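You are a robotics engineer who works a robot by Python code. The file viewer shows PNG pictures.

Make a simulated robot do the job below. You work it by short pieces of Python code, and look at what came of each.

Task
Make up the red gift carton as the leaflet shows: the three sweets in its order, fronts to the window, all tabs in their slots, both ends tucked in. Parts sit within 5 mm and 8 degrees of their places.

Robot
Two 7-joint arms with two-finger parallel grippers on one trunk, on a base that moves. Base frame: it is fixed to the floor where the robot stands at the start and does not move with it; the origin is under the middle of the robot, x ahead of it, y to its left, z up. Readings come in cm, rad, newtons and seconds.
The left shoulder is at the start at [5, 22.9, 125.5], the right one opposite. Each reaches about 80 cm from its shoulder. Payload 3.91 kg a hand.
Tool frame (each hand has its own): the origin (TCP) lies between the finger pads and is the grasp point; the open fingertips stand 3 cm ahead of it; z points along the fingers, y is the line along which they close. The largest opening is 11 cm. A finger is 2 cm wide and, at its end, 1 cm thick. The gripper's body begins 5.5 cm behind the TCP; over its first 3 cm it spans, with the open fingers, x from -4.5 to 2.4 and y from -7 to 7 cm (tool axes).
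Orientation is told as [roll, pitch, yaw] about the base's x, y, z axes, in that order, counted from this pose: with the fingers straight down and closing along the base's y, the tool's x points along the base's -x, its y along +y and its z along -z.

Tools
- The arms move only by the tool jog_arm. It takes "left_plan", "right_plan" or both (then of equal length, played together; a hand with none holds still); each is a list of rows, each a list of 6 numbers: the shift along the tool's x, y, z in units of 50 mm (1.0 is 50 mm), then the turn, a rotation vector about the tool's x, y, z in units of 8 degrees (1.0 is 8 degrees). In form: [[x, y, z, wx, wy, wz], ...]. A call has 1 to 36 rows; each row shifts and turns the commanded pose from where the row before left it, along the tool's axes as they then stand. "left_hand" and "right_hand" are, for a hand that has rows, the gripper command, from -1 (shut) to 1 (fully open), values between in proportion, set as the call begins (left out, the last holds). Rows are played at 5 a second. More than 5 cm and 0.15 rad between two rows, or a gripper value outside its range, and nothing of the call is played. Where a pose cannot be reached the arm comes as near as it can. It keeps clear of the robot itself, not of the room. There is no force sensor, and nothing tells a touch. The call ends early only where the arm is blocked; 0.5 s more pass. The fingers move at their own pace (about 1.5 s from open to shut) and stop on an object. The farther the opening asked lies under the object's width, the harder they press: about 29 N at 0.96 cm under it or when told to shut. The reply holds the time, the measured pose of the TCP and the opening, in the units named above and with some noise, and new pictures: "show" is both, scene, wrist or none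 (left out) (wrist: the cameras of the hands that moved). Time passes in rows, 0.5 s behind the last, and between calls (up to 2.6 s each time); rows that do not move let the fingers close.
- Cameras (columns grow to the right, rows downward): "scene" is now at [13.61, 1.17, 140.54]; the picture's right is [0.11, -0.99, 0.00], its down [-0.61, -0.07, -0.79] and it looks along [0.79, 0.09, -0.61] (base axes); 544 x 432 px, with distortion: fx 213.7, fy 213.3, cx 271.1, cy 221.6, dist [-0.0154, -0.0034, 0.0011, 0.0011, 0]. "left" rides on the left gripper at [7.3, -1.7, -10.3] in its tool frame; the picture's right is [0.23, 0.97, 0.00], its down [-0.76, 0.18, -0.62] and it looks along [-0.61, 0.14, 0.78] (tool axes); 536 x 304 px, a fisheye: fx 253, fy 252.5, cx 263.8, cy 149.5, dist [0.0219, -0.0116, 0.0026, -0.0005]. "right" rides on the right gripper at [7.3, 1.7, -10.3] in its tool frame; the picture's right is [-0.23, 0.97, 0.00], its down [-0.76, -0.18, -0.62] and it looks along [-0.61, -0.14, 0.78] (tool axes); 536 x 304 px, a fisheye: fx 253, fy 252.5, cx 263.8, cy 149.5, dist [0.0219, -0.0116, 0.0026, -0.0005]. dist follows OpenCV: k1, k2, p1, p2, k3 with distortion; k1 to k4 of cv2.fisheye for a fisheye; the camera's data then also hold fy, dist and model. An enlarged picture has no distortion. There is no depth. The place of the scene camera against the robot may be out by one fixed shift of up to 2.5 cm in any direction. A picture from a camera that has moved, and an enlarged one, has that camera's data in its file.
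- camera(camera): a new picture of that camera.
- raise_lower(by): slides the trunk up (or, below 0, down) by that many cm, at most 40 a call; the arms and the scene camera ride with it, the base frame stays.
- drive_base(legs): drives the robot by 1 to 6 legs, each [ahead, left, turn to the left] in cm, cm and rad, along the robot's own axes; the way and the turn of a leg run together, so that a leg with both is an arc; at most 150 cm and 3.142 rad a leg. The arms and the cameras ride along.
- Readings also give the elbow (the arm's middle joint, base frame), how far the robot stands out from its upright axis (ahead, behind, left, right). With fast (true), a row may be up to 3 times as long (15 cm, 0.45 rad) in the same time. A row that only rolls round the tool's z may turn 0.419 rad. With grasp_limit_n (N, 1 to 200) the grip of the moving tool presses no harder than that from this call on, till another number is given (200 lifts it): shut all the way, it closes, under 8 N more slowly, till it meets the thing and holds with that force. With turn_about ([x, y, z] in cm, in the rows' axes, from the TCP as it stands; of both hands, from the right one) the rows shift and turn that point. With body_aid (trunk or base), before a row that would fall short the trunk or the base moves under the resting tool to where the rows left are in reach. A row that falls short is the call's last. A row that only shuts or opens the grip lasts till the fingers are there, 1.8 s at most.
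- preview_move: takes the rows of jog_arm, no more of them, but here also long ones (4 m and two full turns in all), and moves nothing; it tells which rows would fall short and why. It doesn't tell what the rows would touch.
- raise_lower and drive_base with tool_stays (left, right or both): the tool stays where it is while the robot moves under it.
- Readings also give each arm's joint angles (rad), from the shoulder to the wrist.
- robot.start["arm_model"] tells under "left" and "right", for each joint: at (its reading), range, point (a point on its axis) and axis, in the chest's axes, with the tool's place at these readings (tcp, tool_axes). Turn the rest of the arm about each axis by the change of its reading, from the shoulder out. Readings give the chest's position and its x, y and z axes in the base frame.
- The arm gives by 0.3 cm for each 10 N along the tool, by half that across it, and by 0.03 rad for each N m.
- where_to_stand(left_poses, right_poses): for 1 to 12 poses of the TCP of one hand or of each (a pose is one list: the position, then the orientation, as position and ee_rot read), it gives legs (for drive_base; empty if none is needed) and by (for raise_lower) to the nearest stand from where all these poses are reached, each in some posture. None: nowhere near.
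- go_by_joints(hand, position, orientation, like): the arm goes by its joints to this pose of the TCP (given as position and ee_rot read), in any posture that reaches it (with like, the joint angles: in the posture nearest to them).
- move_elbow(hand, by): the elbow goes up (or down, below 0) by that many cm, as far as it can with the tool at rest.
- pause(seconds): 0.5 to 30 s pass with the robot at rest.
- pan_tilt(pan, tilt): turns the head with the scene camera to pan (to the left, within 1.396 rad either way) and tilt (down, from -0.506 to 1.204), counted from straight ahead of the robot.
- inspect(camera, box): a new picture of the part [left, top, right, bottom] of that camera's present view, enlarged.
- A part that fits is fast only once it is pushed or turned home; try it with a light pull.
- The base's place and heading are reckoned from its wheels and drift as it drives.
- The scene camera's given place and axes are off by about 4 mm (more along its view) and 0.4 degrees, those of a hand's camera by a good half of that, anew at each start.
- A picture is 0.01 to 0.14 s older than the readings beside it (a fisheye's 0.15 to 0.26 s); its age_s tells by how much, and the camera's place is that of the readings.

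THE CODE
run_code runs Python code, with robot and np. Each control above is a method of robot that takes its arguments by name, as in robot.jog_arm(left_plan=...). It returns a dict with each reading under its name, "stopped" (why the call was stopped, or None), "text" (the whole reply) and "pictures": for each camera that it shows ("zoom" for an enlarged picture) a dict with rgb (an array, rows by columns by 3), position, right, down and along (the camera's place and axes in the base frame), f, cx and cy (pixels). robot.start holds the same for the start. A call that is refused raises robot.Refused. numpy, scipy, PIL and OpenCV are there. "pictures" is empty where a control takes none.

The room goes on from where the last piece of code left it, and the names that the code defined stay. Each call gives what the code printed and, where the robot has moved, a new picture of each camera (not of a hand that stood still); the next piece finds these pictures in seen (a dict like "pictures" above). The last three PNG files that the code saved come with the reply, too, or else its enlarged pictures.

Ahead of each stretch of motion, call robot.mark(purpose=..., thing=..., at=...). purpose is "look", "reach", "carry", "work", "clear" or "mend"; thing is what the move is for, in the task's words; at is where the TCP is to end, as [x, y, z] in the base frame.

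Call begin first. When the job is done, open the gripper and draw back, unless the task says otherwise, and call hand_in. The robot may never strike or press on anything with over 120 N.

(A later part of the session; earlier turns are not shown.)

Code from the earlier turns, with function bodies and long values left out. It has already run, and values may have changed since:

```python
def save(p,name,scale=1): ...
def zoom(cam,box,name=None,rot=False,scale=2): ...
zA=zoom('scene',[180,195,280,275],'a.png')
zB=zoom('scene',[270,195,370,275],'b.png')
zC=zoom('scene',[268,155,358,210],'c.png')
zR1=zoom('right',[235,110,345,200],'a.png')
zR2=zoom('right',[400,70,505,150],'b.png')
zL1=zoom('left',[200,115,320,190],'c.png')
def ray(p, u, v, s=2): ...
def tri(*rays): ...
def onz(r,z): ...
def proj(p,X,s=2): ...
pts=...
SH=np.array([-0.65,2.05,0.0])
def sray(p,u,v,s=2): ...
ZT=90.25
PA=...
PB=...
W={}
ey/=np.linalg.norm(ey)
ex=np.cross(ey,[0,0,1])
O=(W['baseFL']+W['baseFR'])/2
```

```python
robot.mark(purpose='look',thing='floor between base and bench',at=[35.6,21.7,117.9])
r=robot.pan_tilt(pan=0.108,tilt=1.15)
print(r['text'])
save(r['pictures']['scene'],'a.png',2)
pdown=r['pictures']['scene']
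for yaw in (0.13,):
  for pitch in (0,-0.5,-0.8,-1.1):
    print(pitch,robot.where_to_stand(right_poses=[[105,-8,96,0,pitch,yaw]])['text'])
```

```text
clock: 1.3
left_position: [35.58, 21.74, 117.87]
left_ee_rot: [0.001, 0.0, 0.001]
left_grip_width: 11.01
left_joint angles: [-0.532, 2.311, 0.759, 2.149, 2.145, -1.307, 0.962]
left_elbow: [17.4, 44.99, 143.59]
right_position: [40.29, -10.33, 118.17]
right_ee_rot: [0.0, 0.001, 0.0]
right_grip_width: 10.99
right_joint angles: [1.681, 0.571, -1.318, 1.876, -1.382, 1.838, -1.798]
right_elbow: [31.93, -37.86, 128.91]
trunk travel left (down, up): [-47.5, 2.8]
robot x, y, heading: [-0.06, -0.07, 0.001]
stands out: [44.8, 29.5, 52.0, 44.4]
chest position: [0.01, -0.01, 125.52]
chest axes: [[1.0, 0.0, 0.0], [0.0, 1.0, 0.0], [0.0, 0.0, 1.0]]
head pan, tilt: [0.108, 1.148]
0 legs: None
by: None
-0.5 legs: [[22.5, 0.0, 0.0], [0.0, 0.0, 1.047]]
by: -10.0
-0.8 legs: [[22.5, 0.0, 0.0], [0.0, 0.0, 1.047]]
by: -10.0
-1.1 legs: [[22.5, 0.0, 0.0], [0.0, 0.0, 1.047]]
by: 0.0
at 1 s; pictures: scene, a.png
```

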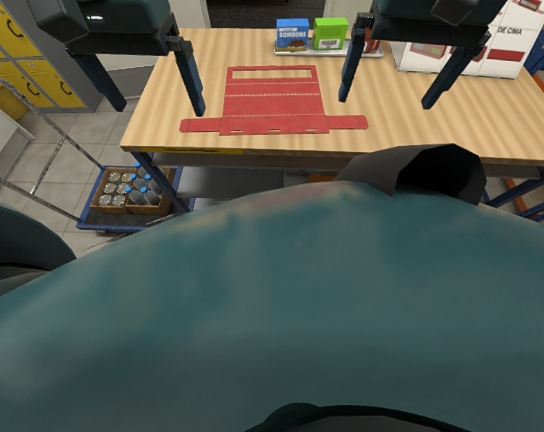

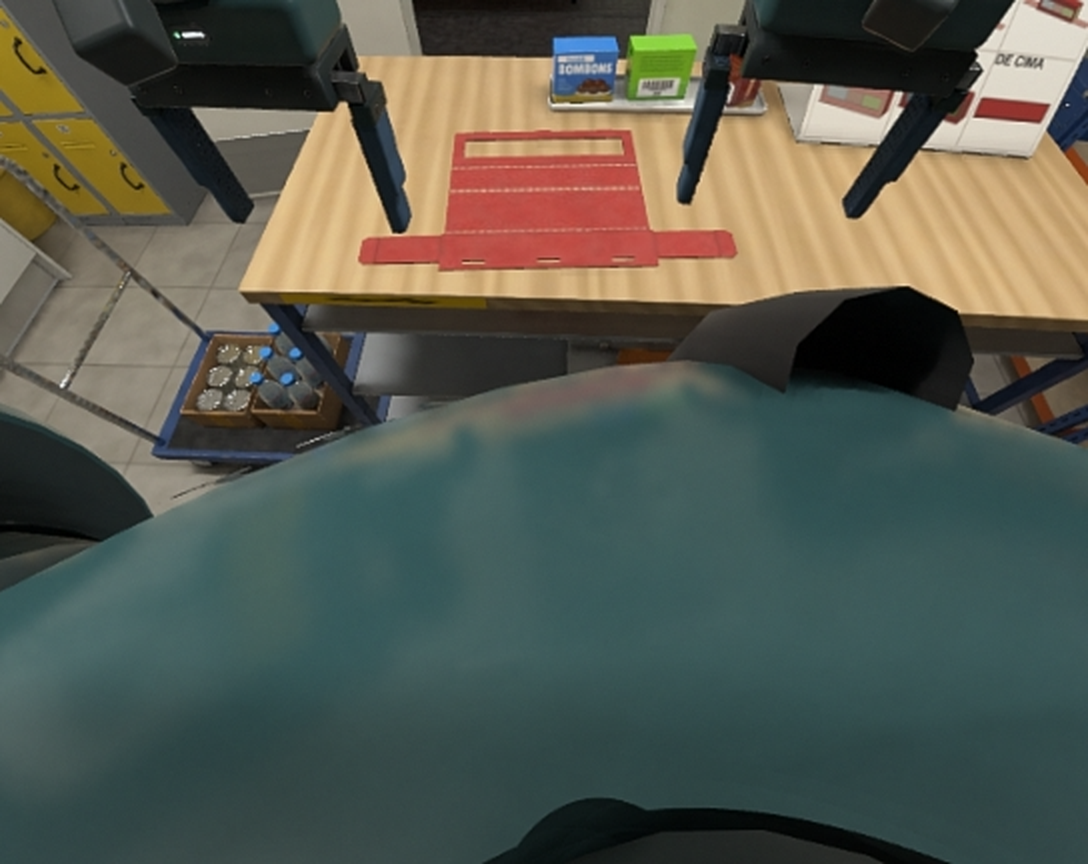

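```python
from scipy.spatial.transform import Rotation as Rot
from scipy.optimize import least_squares
R0=np.diag([-1.,1,-1])
def Rof(rpy): return Rot.from_euler('xyz',rpy).as_matrix()@R0
def rpyof(R): return Rot.from_matrix(R@R0.T).as_euler('xyz')
AM=robot.start['arm_model']
def rotm(a,t):
    K=np.array([[0,-a[2],a[1]],[a[2],0,-a[0]],[-a[1],a[0],0]]);return np.eye(3)+np.sin(t)*K+(1-np.cos(t))*K@K
AMn={h:dict(at=np.array(m['at']),pt=np.array(m['point']),ax=np.array([np.array(a)/np.linalg.norm(a) for a in m['axis']]),tcp=np.array(m['tcp']),R=np.array(m['tool_axes']).T,rg=np.array(m['range'])) for h,m in AM.items()}
def fk(h,q,pts=False):
    m=AMn[h];R=np.eye(3);t=np.zeros(3);P=[];A=[]
    for i in range(7):
        P.append(R@m['pt'][i]+t);A.append(R@m['ax'][i])
        Ri=rotm(m['ax'][i],q[i]-m['at'][i]);t=t+R@(m['pt'][i]-Ri@m['pt'][i]);R=R@Ri
    if pts: return R@m['tcp']+t,R@m['R'],np.array(P),np.array(A)
    return R@m['tcp']+t,R@m['R']
for x in (85,90,95,100,105):
  for pitch in (0,-0.6,-1.0):
    print(x,pitch,robot.where_to_stand(right_poses=[[x,-8,96,0,pitch,0.1]])['text'].replace('\n',' '))
for x in (80,85,90,95,100):
  for pitch in (0,-0.6,-1.0):
    print('both',x,pitch,robot.where_to_stand(right_poses=[[x+2,-8,96,0,pitch,0.1]],left_poses=[[x,26,96,0,pitch,0.1]])['text'].replace('\n',' '))
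```

```text
85 0 legs: [[22.5, 0.0, 0.0], [0.0, 0.0, 0.524]] by: 0.0
85 -0.6 legs: [[22.5, 7.5, 0.0]] by: 0.0
85 -1.0 legs: [[22.5, 0.0, 0.0]] by: 0.0
90 0 legs: [[22.5, 0.0, 0.0], [0.0, 0.0, 1.047]] by: 0.0
90 -0.6 legs: [[22.5, 7.5, 0.0], [0.0, 0.0, 0.262]] by: 0.0
90 -1.0 legs: [[22.5, 7.5, 0.0]] by: -10.0
95 0 legs: [[22.5, 0.0, 0.0], [0.0, 0.0, 1.047]] by: -10.0
95 -0.6 legs: [[22.5, 0.0, 0.0], [0.0, 0.0, 0.524]] by: 0.0
95 -1.0 legs: [[22.5, 0.0, 0.0], [0.0, 0.0, 0.262]] by: -10.0
100 0 legs: [[22.5, 0.0, 0.0], [0.0, 0.0, 1.047]] by: -10.0
100 -0.6 legs: [[22.5, 0.0, 0.0], [0.0, 0.0, 1.047]] by: 0.0
100 -1.0 legs: [[22.5, 0.0, 0.0], [0.0, 0.0, 0.524]] by: -10.0
105 0 legs: None by: None
105 -0.6 legs: [[22.5, 0.0, 0.0], [0.0, 0.0, 1.047]] by: -10.0
105 -1.0 legs: [[22.5, 0.0, 0.0], [0.0, 0.0, 1.047]] by: 0.0
both 80 0 legs: [[22.5, 7.5, 0.0]] by: -10.0
both 80 -0.6 legs: [[22.5, 0.0, 0.0]] by: 0.0
both 80 -1.0 legs: [[15.0, 0.0, 0.0]] by: -10.0
both 85 0 legs: None by: None
both 85 -0.6 legs: [[22.5, 15.0, 0.0]] by: -10.0
both 85 -1.0 legs: [[22.5, 7.5, 0.0]] by: 0.0
both 90 0 legs: None by: None
both 90 -0.6 legs: [[22.5, 7.5, 0.0]] by: -10.0
both 90 -1.0 legs: [[22.5, 7.5, 0.0]] by: -20.0
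both 95 0 legs: None by: None
both 95 -0.6 legs: None by: None
both 95 -1.0 legs: [[22.5, 7.5, 0.0]] by: -20.0
both 100 0 legs: None by: None
both 100 -0.6 legs: None by: None
both 100 -1.0 legs: None by: None
at 1 s; pictures: scene
```

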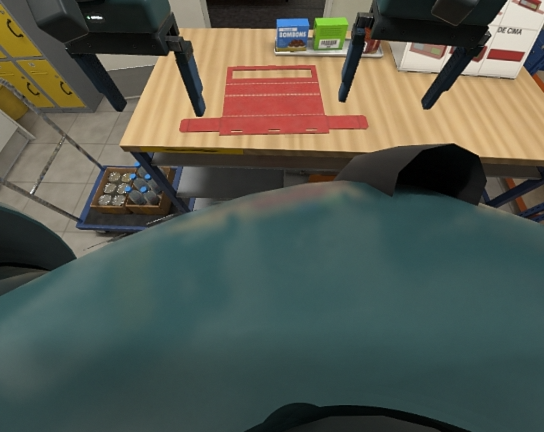

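```python
import cv2
def rawray(p,u,v):
    K=np.array([[p['f'],0,p['cx']],[0,p.get('fy',p['f']),p['cy']],[0,0,1.]])
    pt=np.array([[[u,v]]],float)
    if p.get('model')=='fisheye': n=cv2.fisheye.undistortPoints(pt,K,np.array(p['dist'],float))[0,0]
    elif 'dist' in p: n=cv2.undistortPoints(pt,K,np.array(p['dist'],float))[0,0]
    else: n=np.array([(u-p['cx'])/p['f'],(v-p['cy'])/p['f']])
    d=p['along']+p['right']*n[0]+p['down']*n[1]
    return np.array(p['position'],float),d/np.linalg.norm(d)
ps=robot.start['pictures']['scene']
for uv in [(197,370),(437,381),(340,409)]:
    o,d=rawray(ps,*uv);print(onz((o+SH,d),0),onz((o+SH,d),25))
zD=zoom('scene',[340,5,420,70],'a.png')
print(zD['position'])
```

```text
[52.17 50.05  0.  ] [45.19 41.72 25.  ]
[ 60.84 -83.74   0.  ] [ 52.32 -68.27  25.  ]
[ 43.41 -28.5    0.  ] [ 37.99 -22.86  25.  ]
6.09 times; it has an f, cx and cy of its own
[  9.93   0.77 136.06]
at 1 s; pictures: a.png
```

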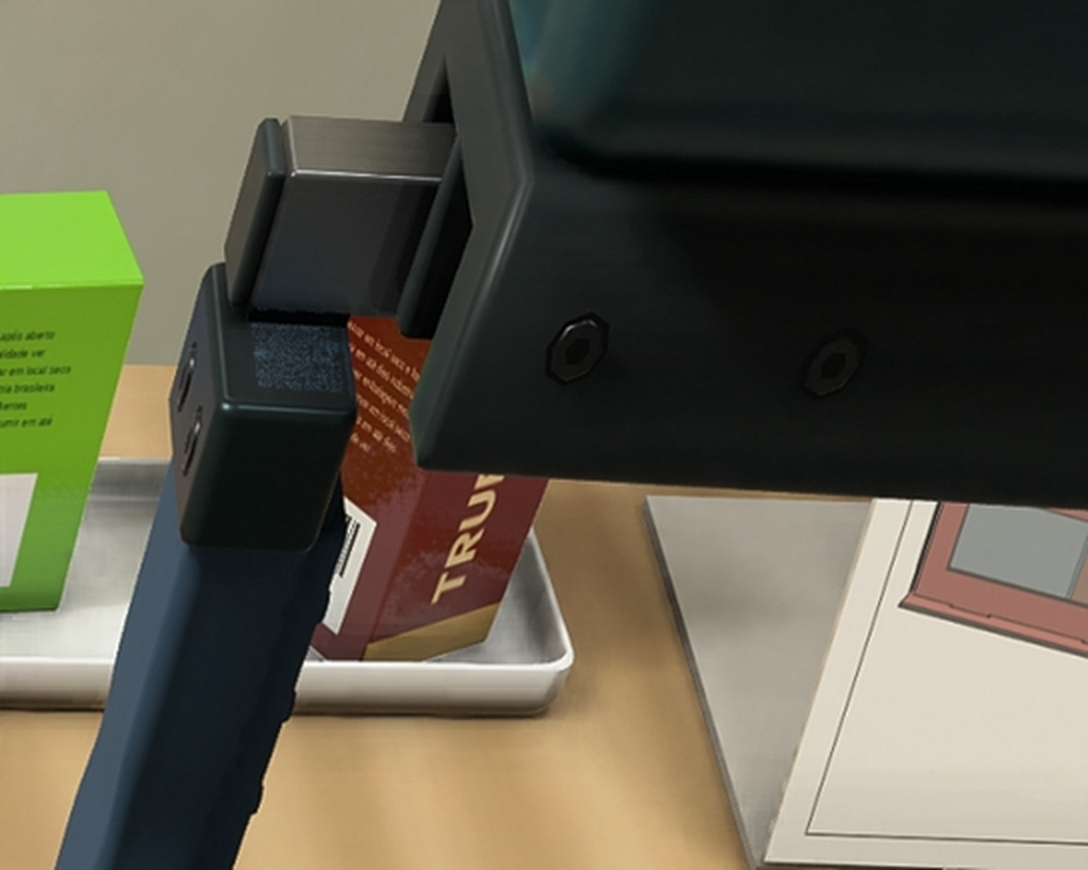

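```python
print(onz(sray(zD,486,641),90.4), onz(sray(zD,355,672),90.4))
B=onz(sray(zC,822,509),90.4);h=tri(sray(zC,858,328),(B,np.array([0,0,1.])))
print(h,onz(sray(zC,858,328),98.15),onz(sray(zC,956,304),98.15),onz(sray(zC,968,388),98.15))
def Rz(a): return Rot.from_euler('z',a).as_matrix()
def ik(h,p,R,q0,w=0.02,margin=0.03):
    m=AMn[h];lo=m['rg'][:,0]+margin;hi=m['rg'][:,1]-margin
    q0=np.clip(q0,lo+1e-3,hi-1e-3)
    def f(q):
        pp,RR=fk(h,q);return np.r_[pp-p,20*Rot.from_matrix(RR@R.T).as_rotvec(),w*(q-q0)]
    s=least_squares(f,q0,bounds=(lo,hi),max_nfev=60)
    return s.x,np.linalg.norm(s.fun[:6])
def tochest(p,R,stand):
    cx,cy,th,cz=stand;Q=Rz(-th);return Q@(np.array(p)-[cx,cy,cz]),Q@R
def graspR(yaw,cam,tilt):
    # yaw: direction of the sweet's depth axis; cam=+1: camera on the left(+y) side; tilt>0: wrist leans to +y
    d=np.array([np.cos(yaw),np.sin(yaw),0]);l=np.array([-np.sin(yaw),np.cos(yaw),0])
    z=-np.cos(tilt)*np.array([0,0,1.])-np.sin(tilt)*l
    y=d*cam;x=np.cross(y,z)
    if x@l*cam<0: y=-y;x=-x
    return np.c_[x,y,z]
rng=np.random.default_rng(0)
def sols(h,p,R,stand,n=8):
    pc,Rc=tochest(p,R,stand);out=[]
    for i in range(n):
        m=AMn[h];q0=m['at'] if i==0 else rng.uniform(m['rg'][:,0],m['rg'][:,1])
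        q,e=ik(h,pc,Rc,q0)
        if e<0.1:
            el=Rz(stand[2])@fk(h,q,True)[2][3]+[stand[0],stand[1],stand[3]];out.append((q,el))
    return out
st=(23,-6,np.radians(65),118)
for nm,p,yaw in [('blue',(102.9,5.6,96),.16),('green',(105.3,-7.8,96),.17),('red',(105.5,-22.5,96),-1.0),('pb',(61.1,17.8,96),.13),('pr',(62.4,7.85,96),.13),('pg',(63.7,-2.1,96),.13)]:
    for cam in (1,-1):
        for tilt in ((0,) if nm!='red' else (-0.3,)):
            s=sols('right',p,graspR(yaw,cam,tilt),st)
            print(nm,cam,tilt,len(s))
            for q,el in s[:3]: print('   ',q,el)
```

```text
[103.16 -26.51  90.4 ] [101.11 -22.46  90.4 ]
(array([107.44, -18.06,  98.19]), array([0.03, 0.03])) [107.53 -18.05  98.15] [110.16 -22.15  98.15] [102.74 -21.33  98.15]
blue 1 0 5
    [ 1.45  1.14 -1.47  0.59 -1.59  1.52 -1.14] [ 76.84  -9.33 116.44]
    [ 1.05  0.87  0.1   0.59 -2.83  1.81 -1.35] [ 75.14  -4.71 109.81]
    [ 1.62  0.57  1.87  0.59 -1.87 -1.43  1.41] [ 73.12   3.75 118.71]
blue -1 0 3
    [ 1.06  0.98 -0.28  0.59  0.69 -1.75 -1.26] [ 75.84  -6.88 111.03]
    [ 1.1   1.02 -0.47  0.59  0.86 -1.72 -1.22] [ 76.13  -7.71 111.86]
    [ 1.07  0.99 -0.32  0.59 -2.42  1.75  1.89] [ 75.91  -7.08 111.2 ]
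green 1 0 7
    [ 1.42  1.36 -1.49  0.58 -1.53  1.51 -1.39] [ 76.5  -16.22 116.86]
    [ 1.76  0.84  2.07  0.58  0.95  1.35 -1.92] [ 76.    -4.03 120.59]
    [ 1.69  0.82  1.96  0.58  1.12  1.39 -1.95] [ 75.92  -3.42 119.62]
green -1 0 6
    [ 0.83  1.18 -0.07  0.58  0.75 -1.74 -1.48] [ 76.1  -14.03 111.47]
    [1.97 0.97 2.54 0.58 0.28 1.24 1.38] [ 76.33  -7.66 123.02]
    [1.93 0.93 2.44 0.58 0.42 1.25 1.34] [ 76.26  -6.79 122.72]
red 1 -0.3 7
    [-0.45  1.2   1.1   0.88  1.05 -1.52  2.68] [ 71.19 -26.71 108.95]
    [-0.65  1.23  1.12  0.88 -1.93  1.45 -0.43] [ 71.01 -27.85 110.64]
    [-0.55  2.   -1.11  0.88 -2.7  -0.89  2.08] [ 74.91 -17.36 127.12]
red -1 -0.3 5
    [ 2.03  1.85 -1.91  0.88  1.53 -1.29 -0.4 ] [ 70.93 -29.15 114.44]
    [-0.45  1.98 -1.1   0.88 -2.83 -0.87 -1.  ] [ 74.62 -18.49 127.19]
    [2.56 1.14 2.03 0.88 0.49 0.9  2.06] [ 75.02 -16.94 127.05]
pb 1 0 3
    [ 1.35  1.09 -1.42  2.14 -1.68  1.59  0.48] [ 76.6   -7.96 114.78]
    [-0.71  2.54  0.34  2.14 -1.16  0.75  0.34] [ 69.11  -1.78 136.37]
    [ 1.66  1.08 -1.78  2.14 -1.6   1.44  0.49] [ 76.71  -7.56 119.09]
pb -1 0 3
    [ 1.42  1.09 -1.5   2.14 -1.66  1.55 -2.66] [ 76.68  -7.9  115.73]
    [ 2.16  0.93 -2.39  2.14 -1.44  1.12 -2.67] [ 74.86  -5.69 127.75]
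    [ 0.74  0.88 -0.67  2.14  1.23 -1.98  0.39] [ 73.21  -7.31 103.75]
pr 1 0 2
    [ 1.4   1.45 -1.52  2.42 -1.67  1.51  0.4 ] [ 75.94 -18.91 117.13]
    [ 1.01  1.44 -1.12  2.42 -1.69  1.56  0.4 ] [ 75.82 -19.05 115.6 ]
pr -1 0 4
    [ 1.42  1.45 -1.55  2.42 -1.67  1.5  -2.74] [ 75.94 -18.9  117.21]
    [-0.42  2.48 -0.05  2.42  1.85 -0.6   0.32] [ 68.12  -8.57 139.52]
    [-0.81  1.77  0.63  2.42  1.52 -1.35  0.42] [ 75.9  -18.14 121.8 ]
pg 1 0 0
pg -1 0 0
at 1 s; pictures: none, as the robot has not moved
```

```python
for pose in ([-110,-20,100,0,0,3.14],[20,-130,100,0,0,-1.57],[104,-22,96,0,0,0.1],[104,-30,96,0,0,0.1],[104,-40,96,0,0,0.1],[106,-60,96,0,0,0.1],[108,-75,96,0,0,0.1],[103,-15,96,0,0,0.1]):
    print(pose,robot.where_to_stand(right_poses=[pose])['text'].replace('\n',' '))
for pose in ([103,5,96,0,0,0.1],[102,20,96,0,0,0.1],[101,30,96,0,0,0.1],[100,40,96,0,0,0.1]):
    print(pose,robot.where_to_stand(right_poses=[pose])['text'].replace('\n',' '))
```

```text
[-110, -20, 100, 0, 0, 3.14] legs: None by: None
[20, -130, 100, 0, 0, -1.57] legs: [[7.5, -60.0, 0.0]] by: 0.0
[104, -22, 96, 0, 0, 0.1] legs: None by: None
[104, -30, 96, 0, 0, 0.1] legs: None by: None
[104, -40, 96, 0, 0, 0.1] legs: None by: None
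[106, -60, 96, 0, 0, 0.1] legs: [[82.5, -120.0, 0.0], [0.0, 0.0, 1.571]] by: -10.0
[108, -75, 96, 0, 0, 0.1] legs: [[60.0, -120.0, 0.0], [0.0, 0.0, 1.571]] by: 0.0
[103, -15, 96, 0, 0, 0.1] legs: [[22.5, -15.0, 0.0], [0.0, 0.0, 1.571]] by: -10.0
[103, 5, 96, 0, 0, 0.1] legs: [[22.5, 0.0, 0.0], [0.0, 0.0, 1.571]] by: -10.0
[102, 20, 96, 0, 0, 0.1] legs: [[22.5, 15.0, 0.0], [0.0, 0.0, 1.571]] by: -10.0
[101, 30, 96, 0, 0, 0.1] legs: [[22.5, 15.0, 0.0], [0.0, 0.0, 1.571]] by: -10.0
[100, 40, 96, 0, 0, 0.1] legs: None by: None
at 1 s; pictures: scene
```

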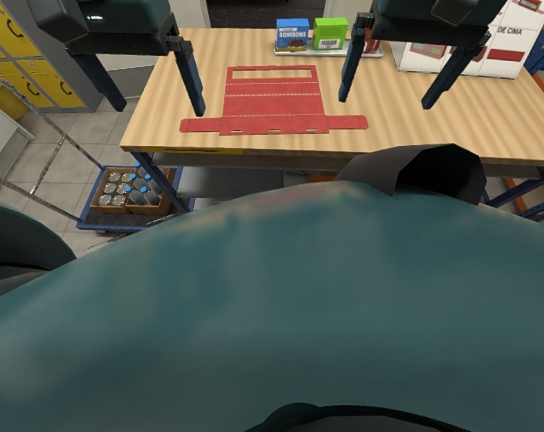

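```python
def arcleg(dx,dy,th):
    if abs(th)<1e-6: return [dx,dy,0.]
    V=np.array([[np.sin(th),-(1-np.cos(th))],[1-np.cos(th),np.sin(th)]])/th
    a=np.linalg.solve(V,[dx,dy]);return [float(a[0]),float(a[1]),float(th)]
robot.mark(purpose='reach',thing='blue sweet',at=[102.9,5.6,96])
leg=arcleg(24.1,-11,np.radians(65));print(leg)
robot.pan_tilt(pan=-0.95,tilt=0.66)
r=robot.drive_base(legs=[leg]);print(r['stopped'],r['robot x, y, heading'])
if not r['stopped']:
    r=robot.raise_lower(by=-7)
print(r['text'])
```

```text
[15.218507116709723, -23.464426267427495, 1.1344640137963142]
None [24.57, -11.32, 1.145]
clock: 7.8
left_position: [19.1, 30.06, 110.98]
left_ee_rot: [0.001, -0.002, 1.146]
left_grip_width: 11.01
left_joint angles: [-0.534, 2.311, 0.759, 2.15, 2.143, -1.306, 0.963]
left_elbow: [-9.4, 23.12, 137.09]
right_position: [50.27, 21.34, 111.24]
right_ee_rot: [-0.001, 0.0, 1.146]
right_grip_width: 10.99
right_joint angles: [1.681, 0.571, -1.323, 1.878, -1.384, 1.834, -1.798]
right_elbow: [72.02, 2.5, 121.98]
trunk travel left (down, up): [-40.5, 9.8]
robot x, y, heading: [24.59, -11.32, 1.145]
stands out: [44.8, 29.5, 52.0, 44.4]
chest position: [24.3, -11.18, 118.7]
chest axes: [[0.411, 0.9117, 0.0002], [-0.9117, 0.411, 0.0001], [0.0, -0.0002, 1.0]]
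head pan, tilt: [-0.951, 0.66]
at 8 s; pictures: scene, right, left
```

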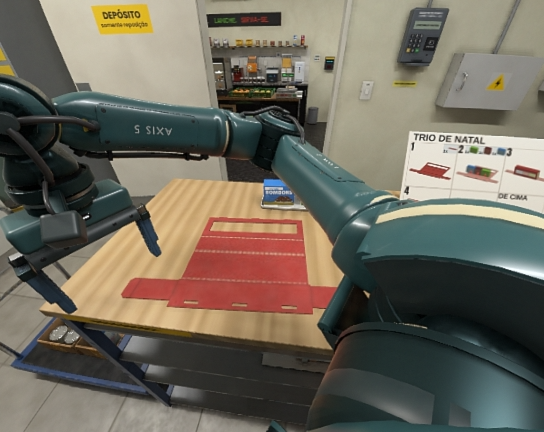

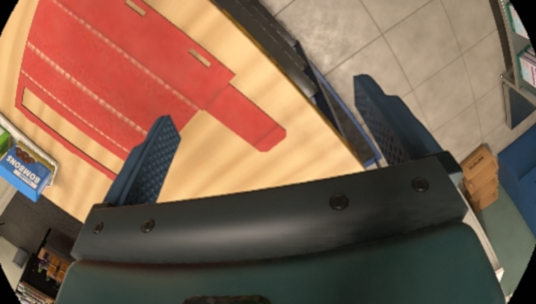

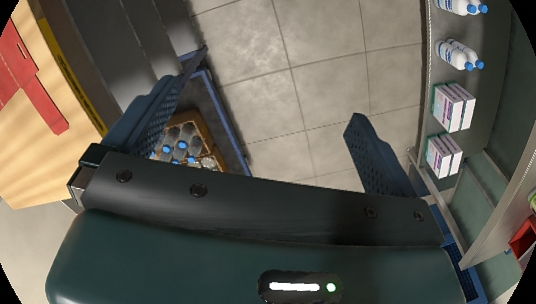

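```python
s1=zoom('scene',[115,205,335,325],'a.png')
r1=zoom('right',[110,0,300,160],'b.png')
r2=zoom('right',[5,130,65,205],'c.png')
s2=zoom('scene',[400,125,544,210]);save(s2,'leaf.png',2)
```

```text
2.44 times; it has an f, cx and cy of its own
2.20 times; it has an f, cx and cy of its own
3.25 times; it has an f, cx and cy of its own
3.51 times; it has an f, cx and cy of its own
at 8 s; pictures: b.png, c.png, leaf.png
```

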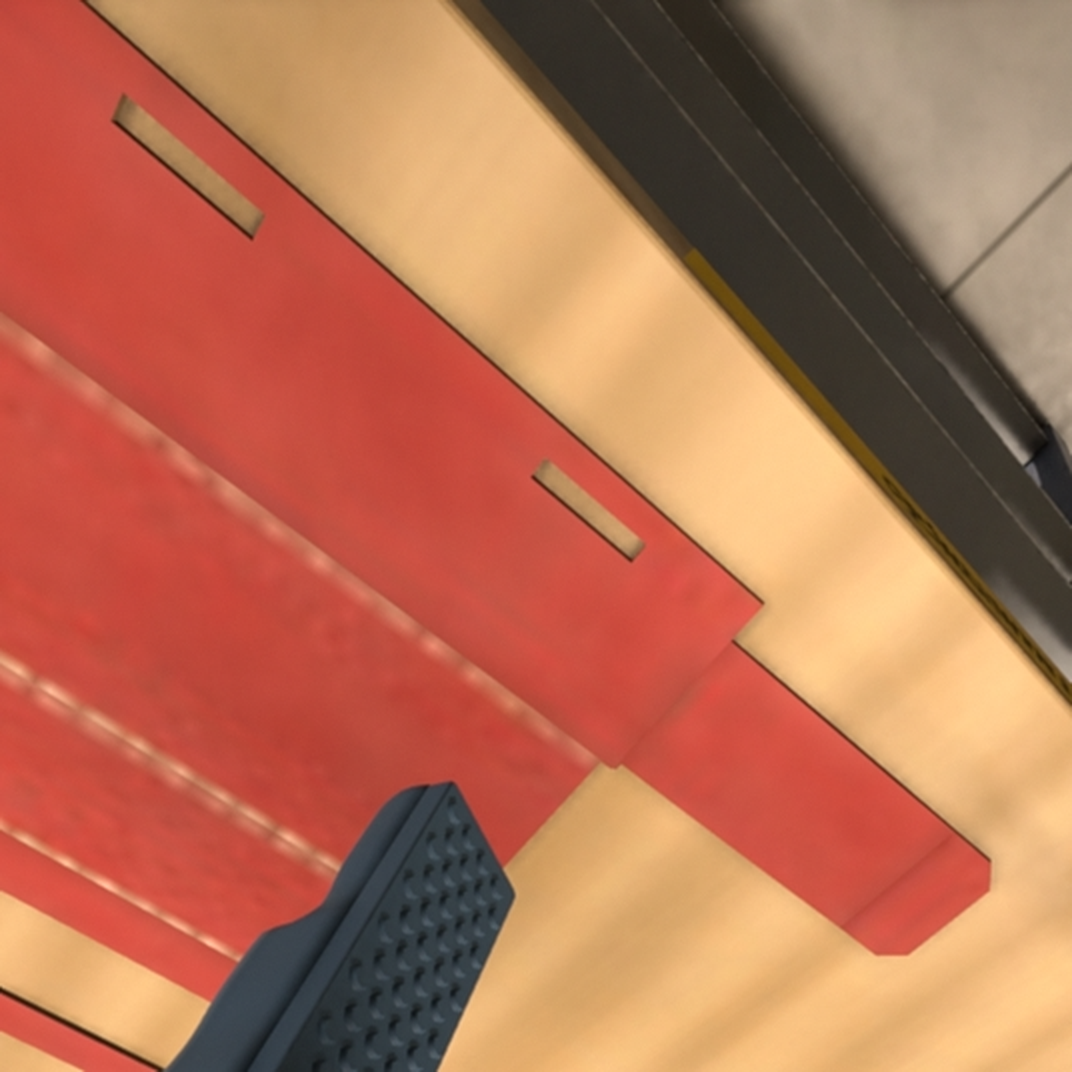

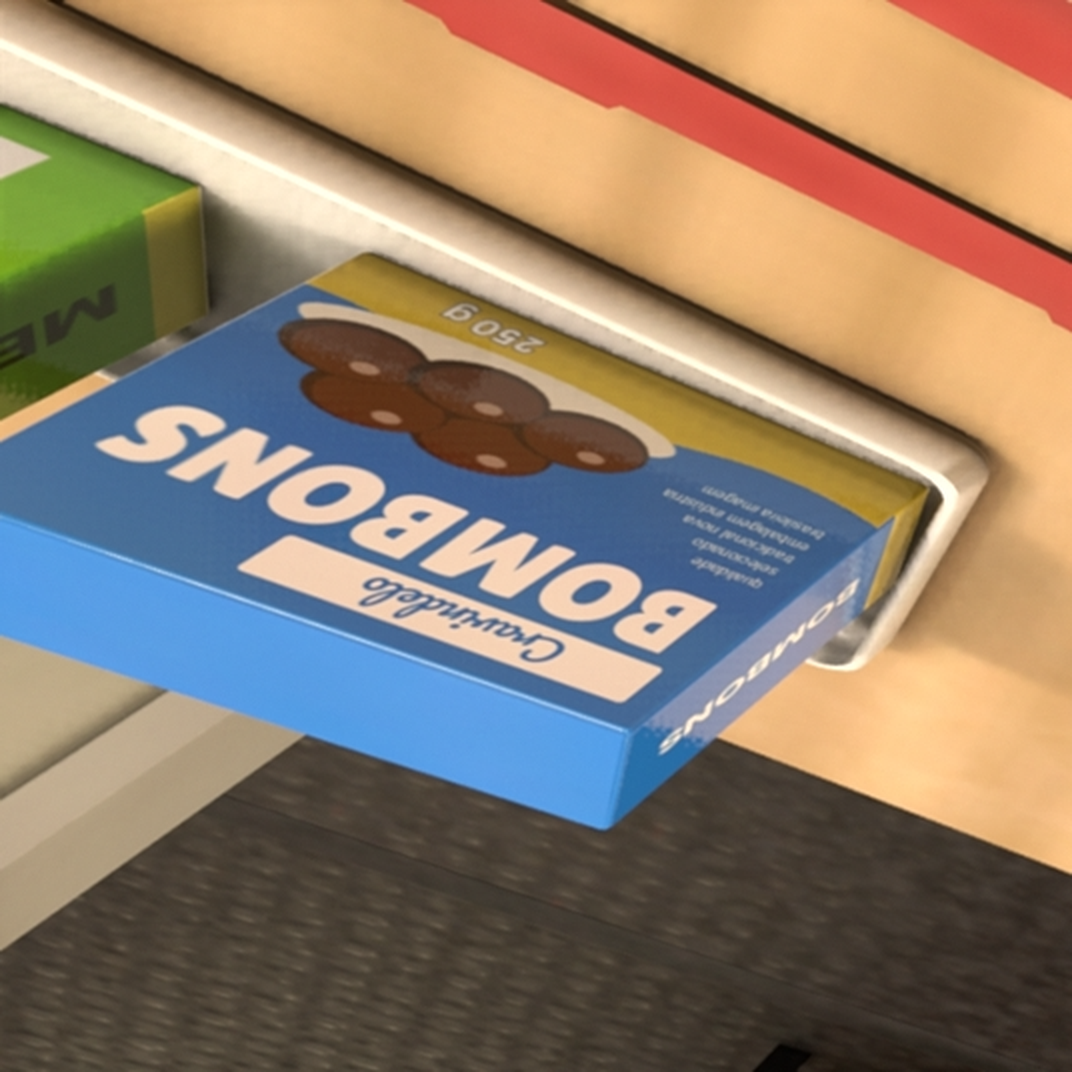

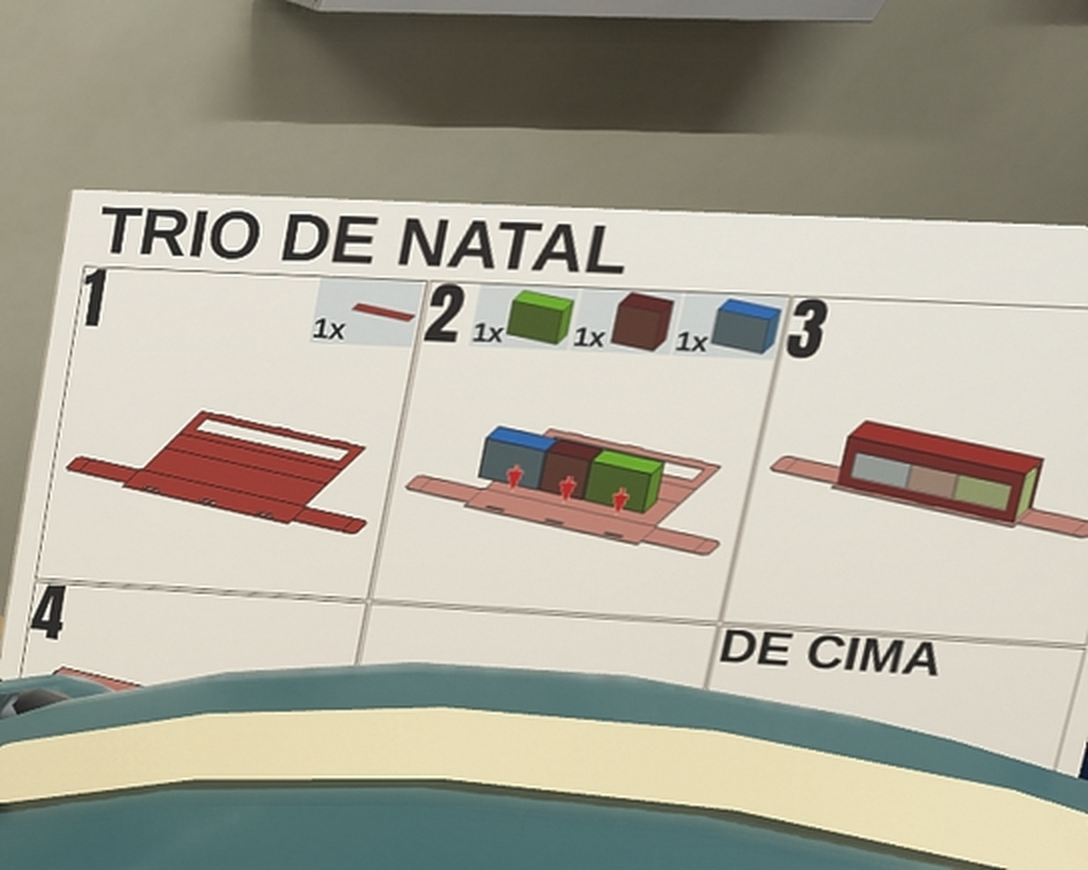

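View /workdir/runs/start0/a.png

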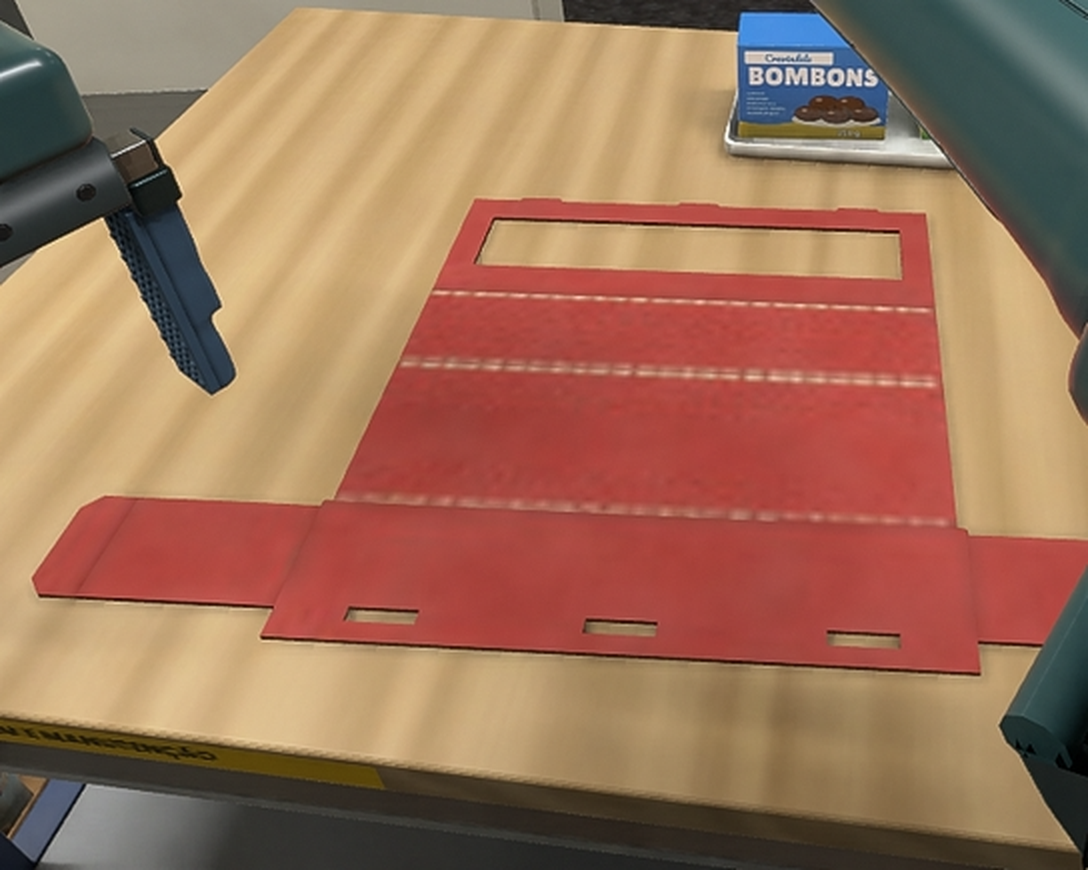

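```python
obs={'baseFL':(763,603),'slotLnl':(645,542),'slotLfl':(632,561),'slotLfr':(532,477),'slotLnr':(547,460),'slotMnl':(265,214),'slotMfl':(253,239),'slotMfr':(112,121),'slotMnr':(123,94),'flapn0':(733,642),'flapf0':(621,765),'back0':(601,762),'tipn':(990,890),'tipf':(908,955),'chn':(990,861),'chf':(876,955)}
for z in (90.0,90.25,90.5):
    Q={k:onz(ray(r1,*v),z) for k,v in obs.items()}
    e=Q['baseFL']-Q['slotMnr']
    d=Q['slotLfl']-Q['slotMfr'];print(z,np.linalg.norm(d),np.degrees(np.arctan2(-d[0],d[1])))
    if z==90.25:
        for k,v in Q.items():print(k,v,np.array([(v-O)@ex,(v-O)@ey]))
print(onz(ray(r2,927,484),90.4),onz(ray(r2,365,253),90.4),onz(ray(r2,629,733),98.15),onz(ray(r2,606,829),98.15),onz(ray(r2,201,186),90.4))
print(r1['position'])
```

```text
90.0 14.388312145410525 8.483233210531411
90.25 14.273719025424775 8.483233210531397
baseFL [56.08 22.94 90.25] [ 0.01 15.78]
slotLnl [57.52 19.65 90.25] [ 1.02 12.33]
slotLfl [58.19 19.8  90.25] [ 1.7  12.39]
slotLfr [58.68 16.58 90.25] [1.77 9.14]
slotLnr [58.03 16.53 90.25] [1.12 9.17]
slotMnl [59.12  8.79 90.25] [1.2  1.36]
slotMfl [59.78  8.91 90.25] [1.88 1.39]
slotMfr [60.29  5.68 90.25] [ 1.96 -1.88]
slotMnr [59.64  5.58 90.25] [ 1.3 -1.9]
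flapn0 [57.56 23.29 90.25] [ 1.53 15.94]
flapf0 [63.15 24.17 90.25] [ 7.18 16.08]
back0 [63.57 23.71 90.25] [ 7.54 15.57]
tipn [56.62 35.3  90.25] [ 2.15 27.97]
tipf [60.59 35.89 90.25] [ 6.16 28.04]
chn [55.94 34.3  90.25] [ 1.35 27.07]
chf [61.5  35.19 90.25] [ 6.97 27.23]
90.5 14.159125905439026 8.483233210531383
[99.76 10.86 90.4 ] [101.72   0.17  90.4 ] [100.14  10.9   98.15] [104.95  11.7   98.15] [102.23  -2.53  90.4 ]
[ 45.69  15.4  121.39]
at 8 s; pictures: none, as the robot has not moved
```

```python
from scipy.interpolate import PchipInterpolator
from scipy.spatial.transform import Slerp
LAST=dict(r)
CMD={}
def meas(h,r=None):
    r=r or LAST;return np.array(r[h+'_position'],float),Rof(r[h+'_ee_rot'])
def sync(*hs):
    for h in hs or ('left','right'): CMD[h]=meas(h)
sync()
def ang(Ra,Rb): return np.linalg.norm(Rot.from_matrix(Ra.T@Rb).as_rotvec())
def path(start,wps,v=4.0,w=0.125,n=None,ramp=2.5):
    # smooth path through waypoints; v cm/row, w rad/row; a waypoint may carry its own v as third item
    P=[np.array(start[0],float)];Rs=[start[1]];T=[0.]
    for wp in wps:
        p,R=np.array(wp[0],float),wp[1];vv=wp[2] if len(wp)>2 else v
        c=max(np.linalg.norm(p-P[-1])/vv,ang(Rs[-1],R)/w,1e-3);P.append(p);Rs.append(R);T.append(T[-1]+c)
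    T=np.array(T);fp=PchipInterpolator(T,np.array(P)) if len(P)>2 else (lambda t:P[0]+(P[1]-P[0])*t/T[1]);fr=Slerp(T,Rot.from_matrix(np.array(Rs)))
    N=n or int(np.ceil(T[-1]+min(ramp,T[-1])*0.8))
    while True:
        k=np.arange(N)+0.5;sp=np.minimum(1,np.minimum(k,N-k)/ramp);s=np.clip(np.cumsum(sp)/sp.sum()*T[-1],0,T[-1])
        out=[(np.array(fp(t)),fr(t).as_matrix()) for t in s];prev=[start]+out[:-1]
        if all(np.linalg.norm(a[0]-b[0])<4.9 and ang(a[1],b[1])<0.147 for a,b in zip(out,prev)): return out
        N+=1
def rows(start,poses):
    p,R=start;out=[]
    for q,S in poses:
        out.append([float(x) for x in np.r_[R.T@(q-p)/5,Rot.from_matrix(R.T@S).as_rotvec()/np.radians(8)]]);p,R=q,S
    return out
def gcmd(wd): return float(np.clip(wd/11*2-1,-1,1))
def report(hs=('left','right')):
    for h in hs:
        p,R=meas(h);print(h,'p',p,'err',p-CMD[h][0],'rot err deg',np.degrees(Rot.from_matrix(R@CMD[h][1].T).as_rotvec()),'grip',LAST[h+'_grip_width'],'q',np.array(LAST[h+'_joint angles']),'elbow',LAST[h+'_elbow'])
def play(L=None,R=None,gl=None,gr=None,quiet=False,**kw):
    global LAST
    pl={h:list(x) for h,x in (('left',L),('right',R)) if x is not None};N=max(len(x) for x in pl.values())
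    for h in pl: pl[h]+= [pl[h][-1]]*(N-len(pl[h]))
    for i in range(0,N,36):
        a={h+'_plan':rows(CMD[h],pl[h][i:i+36]) for h in pl}
        if i==0:
            if gl is not None:a['left_hand']=gcmd(gl)
            if gr is not None:a['right_hand']=gcmd(gr)
        LAST=robot.jog_arm(**a,**kw)
        for h in pl: CMD[h]=pl[h][i:i+36][-1]
        if LAST['stopped']:
            print('STOPPED',LAST['stopped']);print(LAST['text']);report(tuple(pl));sync(*pl);return False
    if not quiet: print('rows',N,'t',LAST['clock'],'chest',LAST['chest position']);report(tuple(pl))
    return True
def prev(L=None,R=None,start=None):
    pl={h:list(x) for h,x in (('left',L),('right',R)) if x is not None};N=max(len(x) for x in pl.values())
    for h in pl:
        pl[h]+= [pl[h][-1]]*(N-len(pl[h]))
        if N>36: pl[h]=[pl[h][int(round(i))] for i in np.linspace(0,N-1,36)]
    print(robot.preview_move(**{h+'_plan':rows(CMD[h],pl[h]) for h in pl})['text'])
def stand():
    A=np.array(LAST['chest axes']);c=LAST['chest position'];return (c[0],c[1],np.arctan2(A[0][1],A[0][0]),c[2])
def simq(h,poses,st=None,q=None,every=3):
    st=st or stand();q=np.array(LAST[h+'_joint angles']) if q is None else q
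    for i,(p,R) in enumerate(poses):
        q,e=ik(h,*tochest(p,R,st),q,w=0.3)
        if i%every==0 or i==len(poses)-1 or e>0.3: print(i,p,q,round(e,2),Rz(st[2])@fk(h,q,True)[2][3]+[st[0],st[1],st[3]])
    return q
yb=np.radians(10.3);Rb=graspR(yb,1,np.radians(-15))
cb=np.array([103.2,5.95,95.6])
Rmid=Slerp([0,1],Rot.from_matrix([CMD['right'][1],Rb]))(0.75).as_matrix()
pp=path(CMD['right'],[(np.array([88,11,109.]),Rmid),(cb-Rb[:,2]*8.5,Rb)])
print(len(pp));prev(R=pp);simq('right',pp)
```

```text
23
every row is in reach
0 [ 50.67  21.31 111.24] [ 1.68  0.58 -1.32  1.88 -1.38  1.83 -1.78] 0.0 [ 72.29   2.02 122.1 ]
3 [ 56.15  20.62 111.17] [ 1.66  0.74 -1.32  1.87 -1.38  1.81 -1.63] 0.0 [ 74.9   -2.17 121.48]
6 [ 63.02  19.1  110.92] [ 1.65  0.93 -1.31  1.84 -1.38  1.79 -1.48] 0.0 [ 77.05  -7.55 120.75]
9 [ 70.37  16.98 110.51] [ 1.63  1.1  -1.31  1.77 -1.39  1.76 -1.35] 0.0 [ 78.09 -12.73 120.14]
12 [ 78.14  14.43 109.93] [ 1.61  1.23 -1.31  1.64 -1.41  1.73 -1.25] 0.0 [ 78.27 -16.78 119.72]
15 [ 86.22  11.62 109.18] [ 1.6   1.3  -1.32  1.44 -1.44  1.7  -1.16] 0.0 [ 78.15 -18.94 119.5 ]
18 [ 94.84   8.12 107.26] [ 1.58  1.31 -1.33  1.14 -1.47  1.65 -1.1 ] 0.0 [ 78.14 -19.16 119.25]
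21 [102.96   4.1  104.06] [ 1.56  1.21 -1.35  0.68 -1.5   1.59 -1.15] 0.0 [ 78.3  -16.1  118.95]
22 [103.59   3.79 103.81] [ 1.56  1.19 -1.35  0.63 -1.5   1.59 -1.16] 0.0 [ 78.29 -15.5  118.97]
at 8 s; pictures: scene
```

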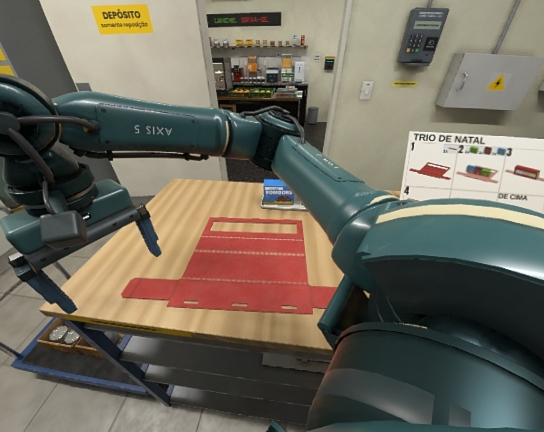

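```python
robot.mark(purpose='reach',thing='blue sweet',at=list(cb))
play(R=pp,gr=8.5)
r3=zoom('right',[140,0,400,200],'a.png')
```

```text
rows 23 t 12.8 chest [24.3, -11.15, 118.66]
right p [103.74   3.85 103.81] err [ 0.15  0.06 -0.  ] rot err deg [0.06 0.07 0.25] grip 8.51 q [ 1.55  1.19 -1.32  0.61 -1.51  1.59 -1.17] elbow [78.47, -15.27, 118.8]
1.64 times; it has an f, cx and cy of its own
at 13 s; pictures: scene, right, a.png
```

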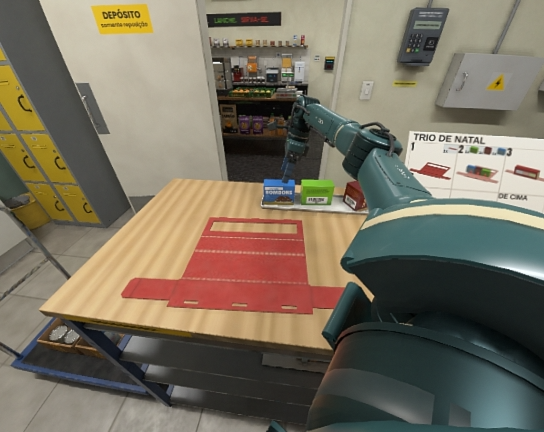

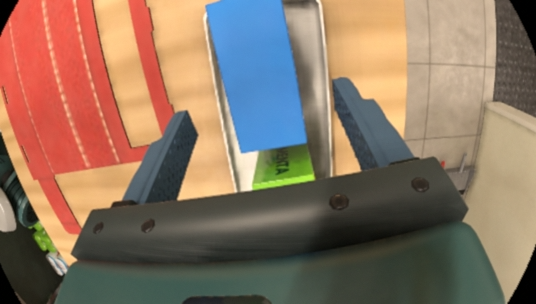

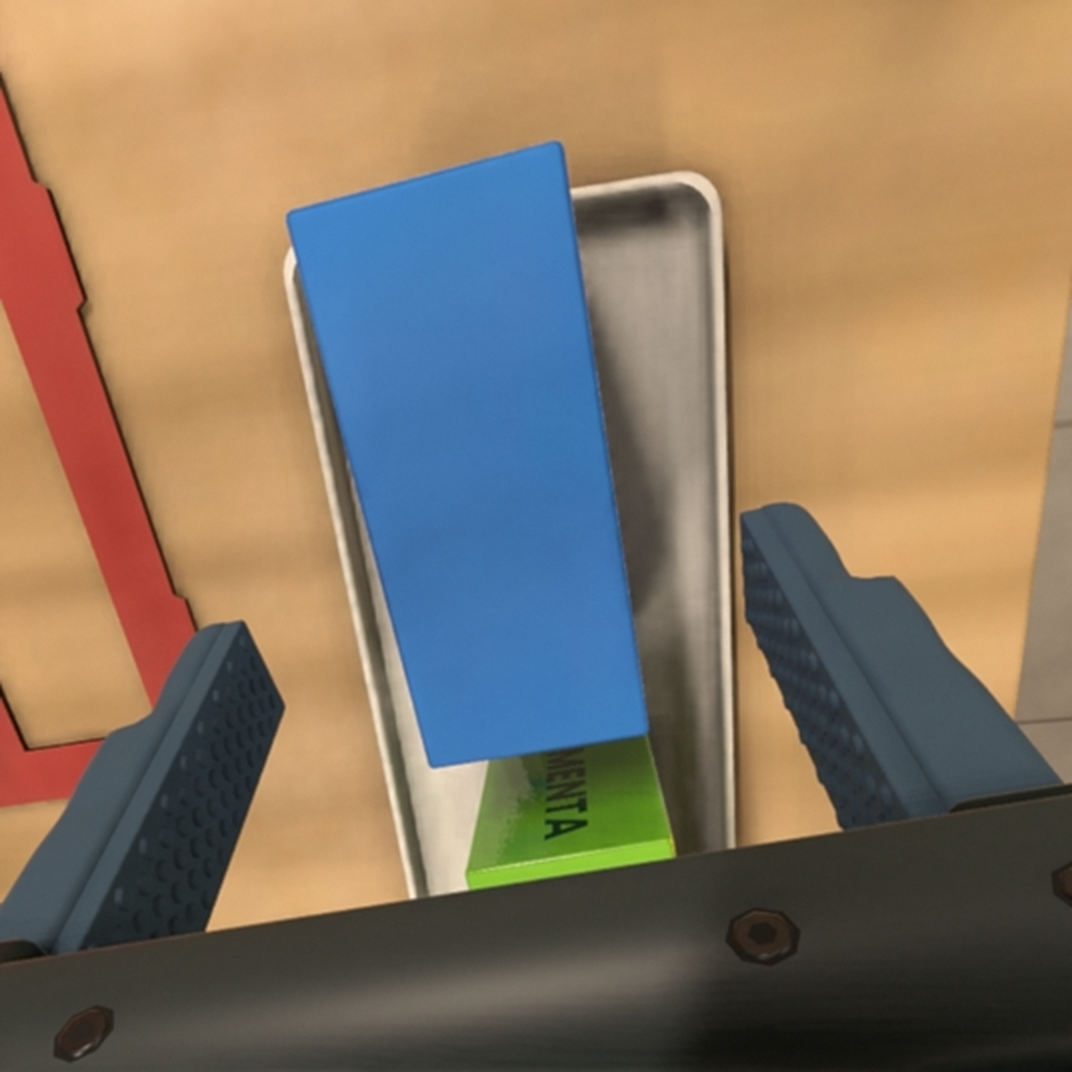

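```python
p,R=meas('right')
for loc,uv in [((1,-4.255,3),(243,621)),((-1,-4.255,3),(285,707)),((1,4.255,3),(741,514))]:
    o,d=ray(r3,*uv);ot=R.T@(o-p);dt=R.T@d
    print(proj(r3,p+R@np.array(loc)),uv, 'at z=3',ot+dt*(3-ot[2])/dt[2],'at y',ot+dt*(loc[1]-ot[1])/dt[1])
print('cam in tool',R.T@(r3['position']-p))
def quad(pic,uvs,z,rayf=ray):
    Q=np.array([onz(rayf(pic,*uv),z) for uv in uvs]);c=Q.mean(0)
    print(z,'c',c,'sides',[round(np.linalg.norm(Q[i]-Q[(i+1)%4]),2) for i in range(4)],'dirs',[round(np.degrees(np.arctan2(*(Q[(i+1)%4]-Q[i])[[1,0]])),1) for i in range(4)]);return Q
for z in (97.9,98.15,98.4): Q=quad(r3,[(286,213),(562,140),(648,736),(429,768)],z)
print(tri(ray(r3,286,213),ray(r2,629,733)),tri(ray(r3,562,140),ray(r2,606,829)))
print(tri(ray(r3,83,305),ray(r2,1046,305)))
print(onz(ray(r3,24,750),90.25))
```

```text
[265.64 622.35] (243, 621) at z=3 [ 1.12 -4.64  3.  ] at y [ 1.49 -4.25  2.19]
[307.06 711.2 ] (285, 707) at z=3 [-0.81 -4.63  3.  ] at y [-0.32 -4.25  2.2 ]
[749.02 518.88] (741, 514) at z=3 [1.11 4.13 3.  ] at y [0.82 4.25 3.62]
cam in tool [  7.24   1.56 -10.12]
97.9 c [103.01   6.36  97.9 ] sides [np.float64(5.09), np.float64(11.37), np.float64(5.11), np.float64(11.27)] dirs [np.float64(9.6), np.float64(-80.7), np.float64(-171.6), np.float64(99.2)]
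98.15 c [103.03   6.39  98.15] sides [np.float64(5.02), np.float64(11.21), np.float64(5.04), np.float64(11.11)] dirs [np.float64(9.6), np.float64(-80.7), np.float64(-171.6), np.float64(99.2)]
98.4 c [103.05   6.42  98.4 ] sides [np.float64(4.94), np.float64(11.05), np.float64(4.97), np.float64(10.95)] dirs [np.float64(9.6), np.float64(-80.7), np.float64(-171.6), np.float64(99.2)]
(array([99.7 , 11.18, 98.39]), array([0.25, 0.25])) (array([104.56,  11.99,  98.38]), array([0.27, 0.27]))
(array([91.37, 10.64, 90.14]), array([0.37, 0.37]))
[86.05 -2.29 90.25]
at 13 s; pictures: none, as the robot has not moved
```

```python
yb=np.radians(9.2);Rb=graspR(yb,1,np.radians(-15));cb=np.array([103.14,6.22,95.6])
robot.mark(purpose='reach',thing='blue sweet',at=list(cb))
play(R=path(CMD['right'],[(cb,Rb)],v=2.5))
play(R=[CMD['right']],gr=0,grasp_limit_n=20)
r4=zoom('right',[140,0,400,200],'a.png')
print(robot.camera(camera='right').keys())
```

```text
rows 6 t 14.3 chest [24.31, -11.15, 118.66]
right p [103.22   6.29  95.52] err [ 0.08  0.07 -0.08] rot err deg [0.04 0.17 0.4 ] grip 8.51 q [ 1.35  1.12 -1.32  0.57 -1.42  1.41 -1.18] elbow [78.3, -13.57, 115.83]
rows 1 t 16.1 chest [24.3, -11.15, 118.66]
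right p [103.2    6.29  95.51] err [ 0.06  0.07 -0.09] rot err deg [0.06 0.07 0.37] grip 5.01 q [ 1.34  1.12 -1.32  0.58 -1.42  1.41 -1.17] elbow [78.34, -13.6, 115.68]
1.64 times; it has an f, cx and cy of its own
dict_keys(['stopped', 'text', 'taken', 'pictures'])
at 16 s; pictures: scene, right, a.png
```

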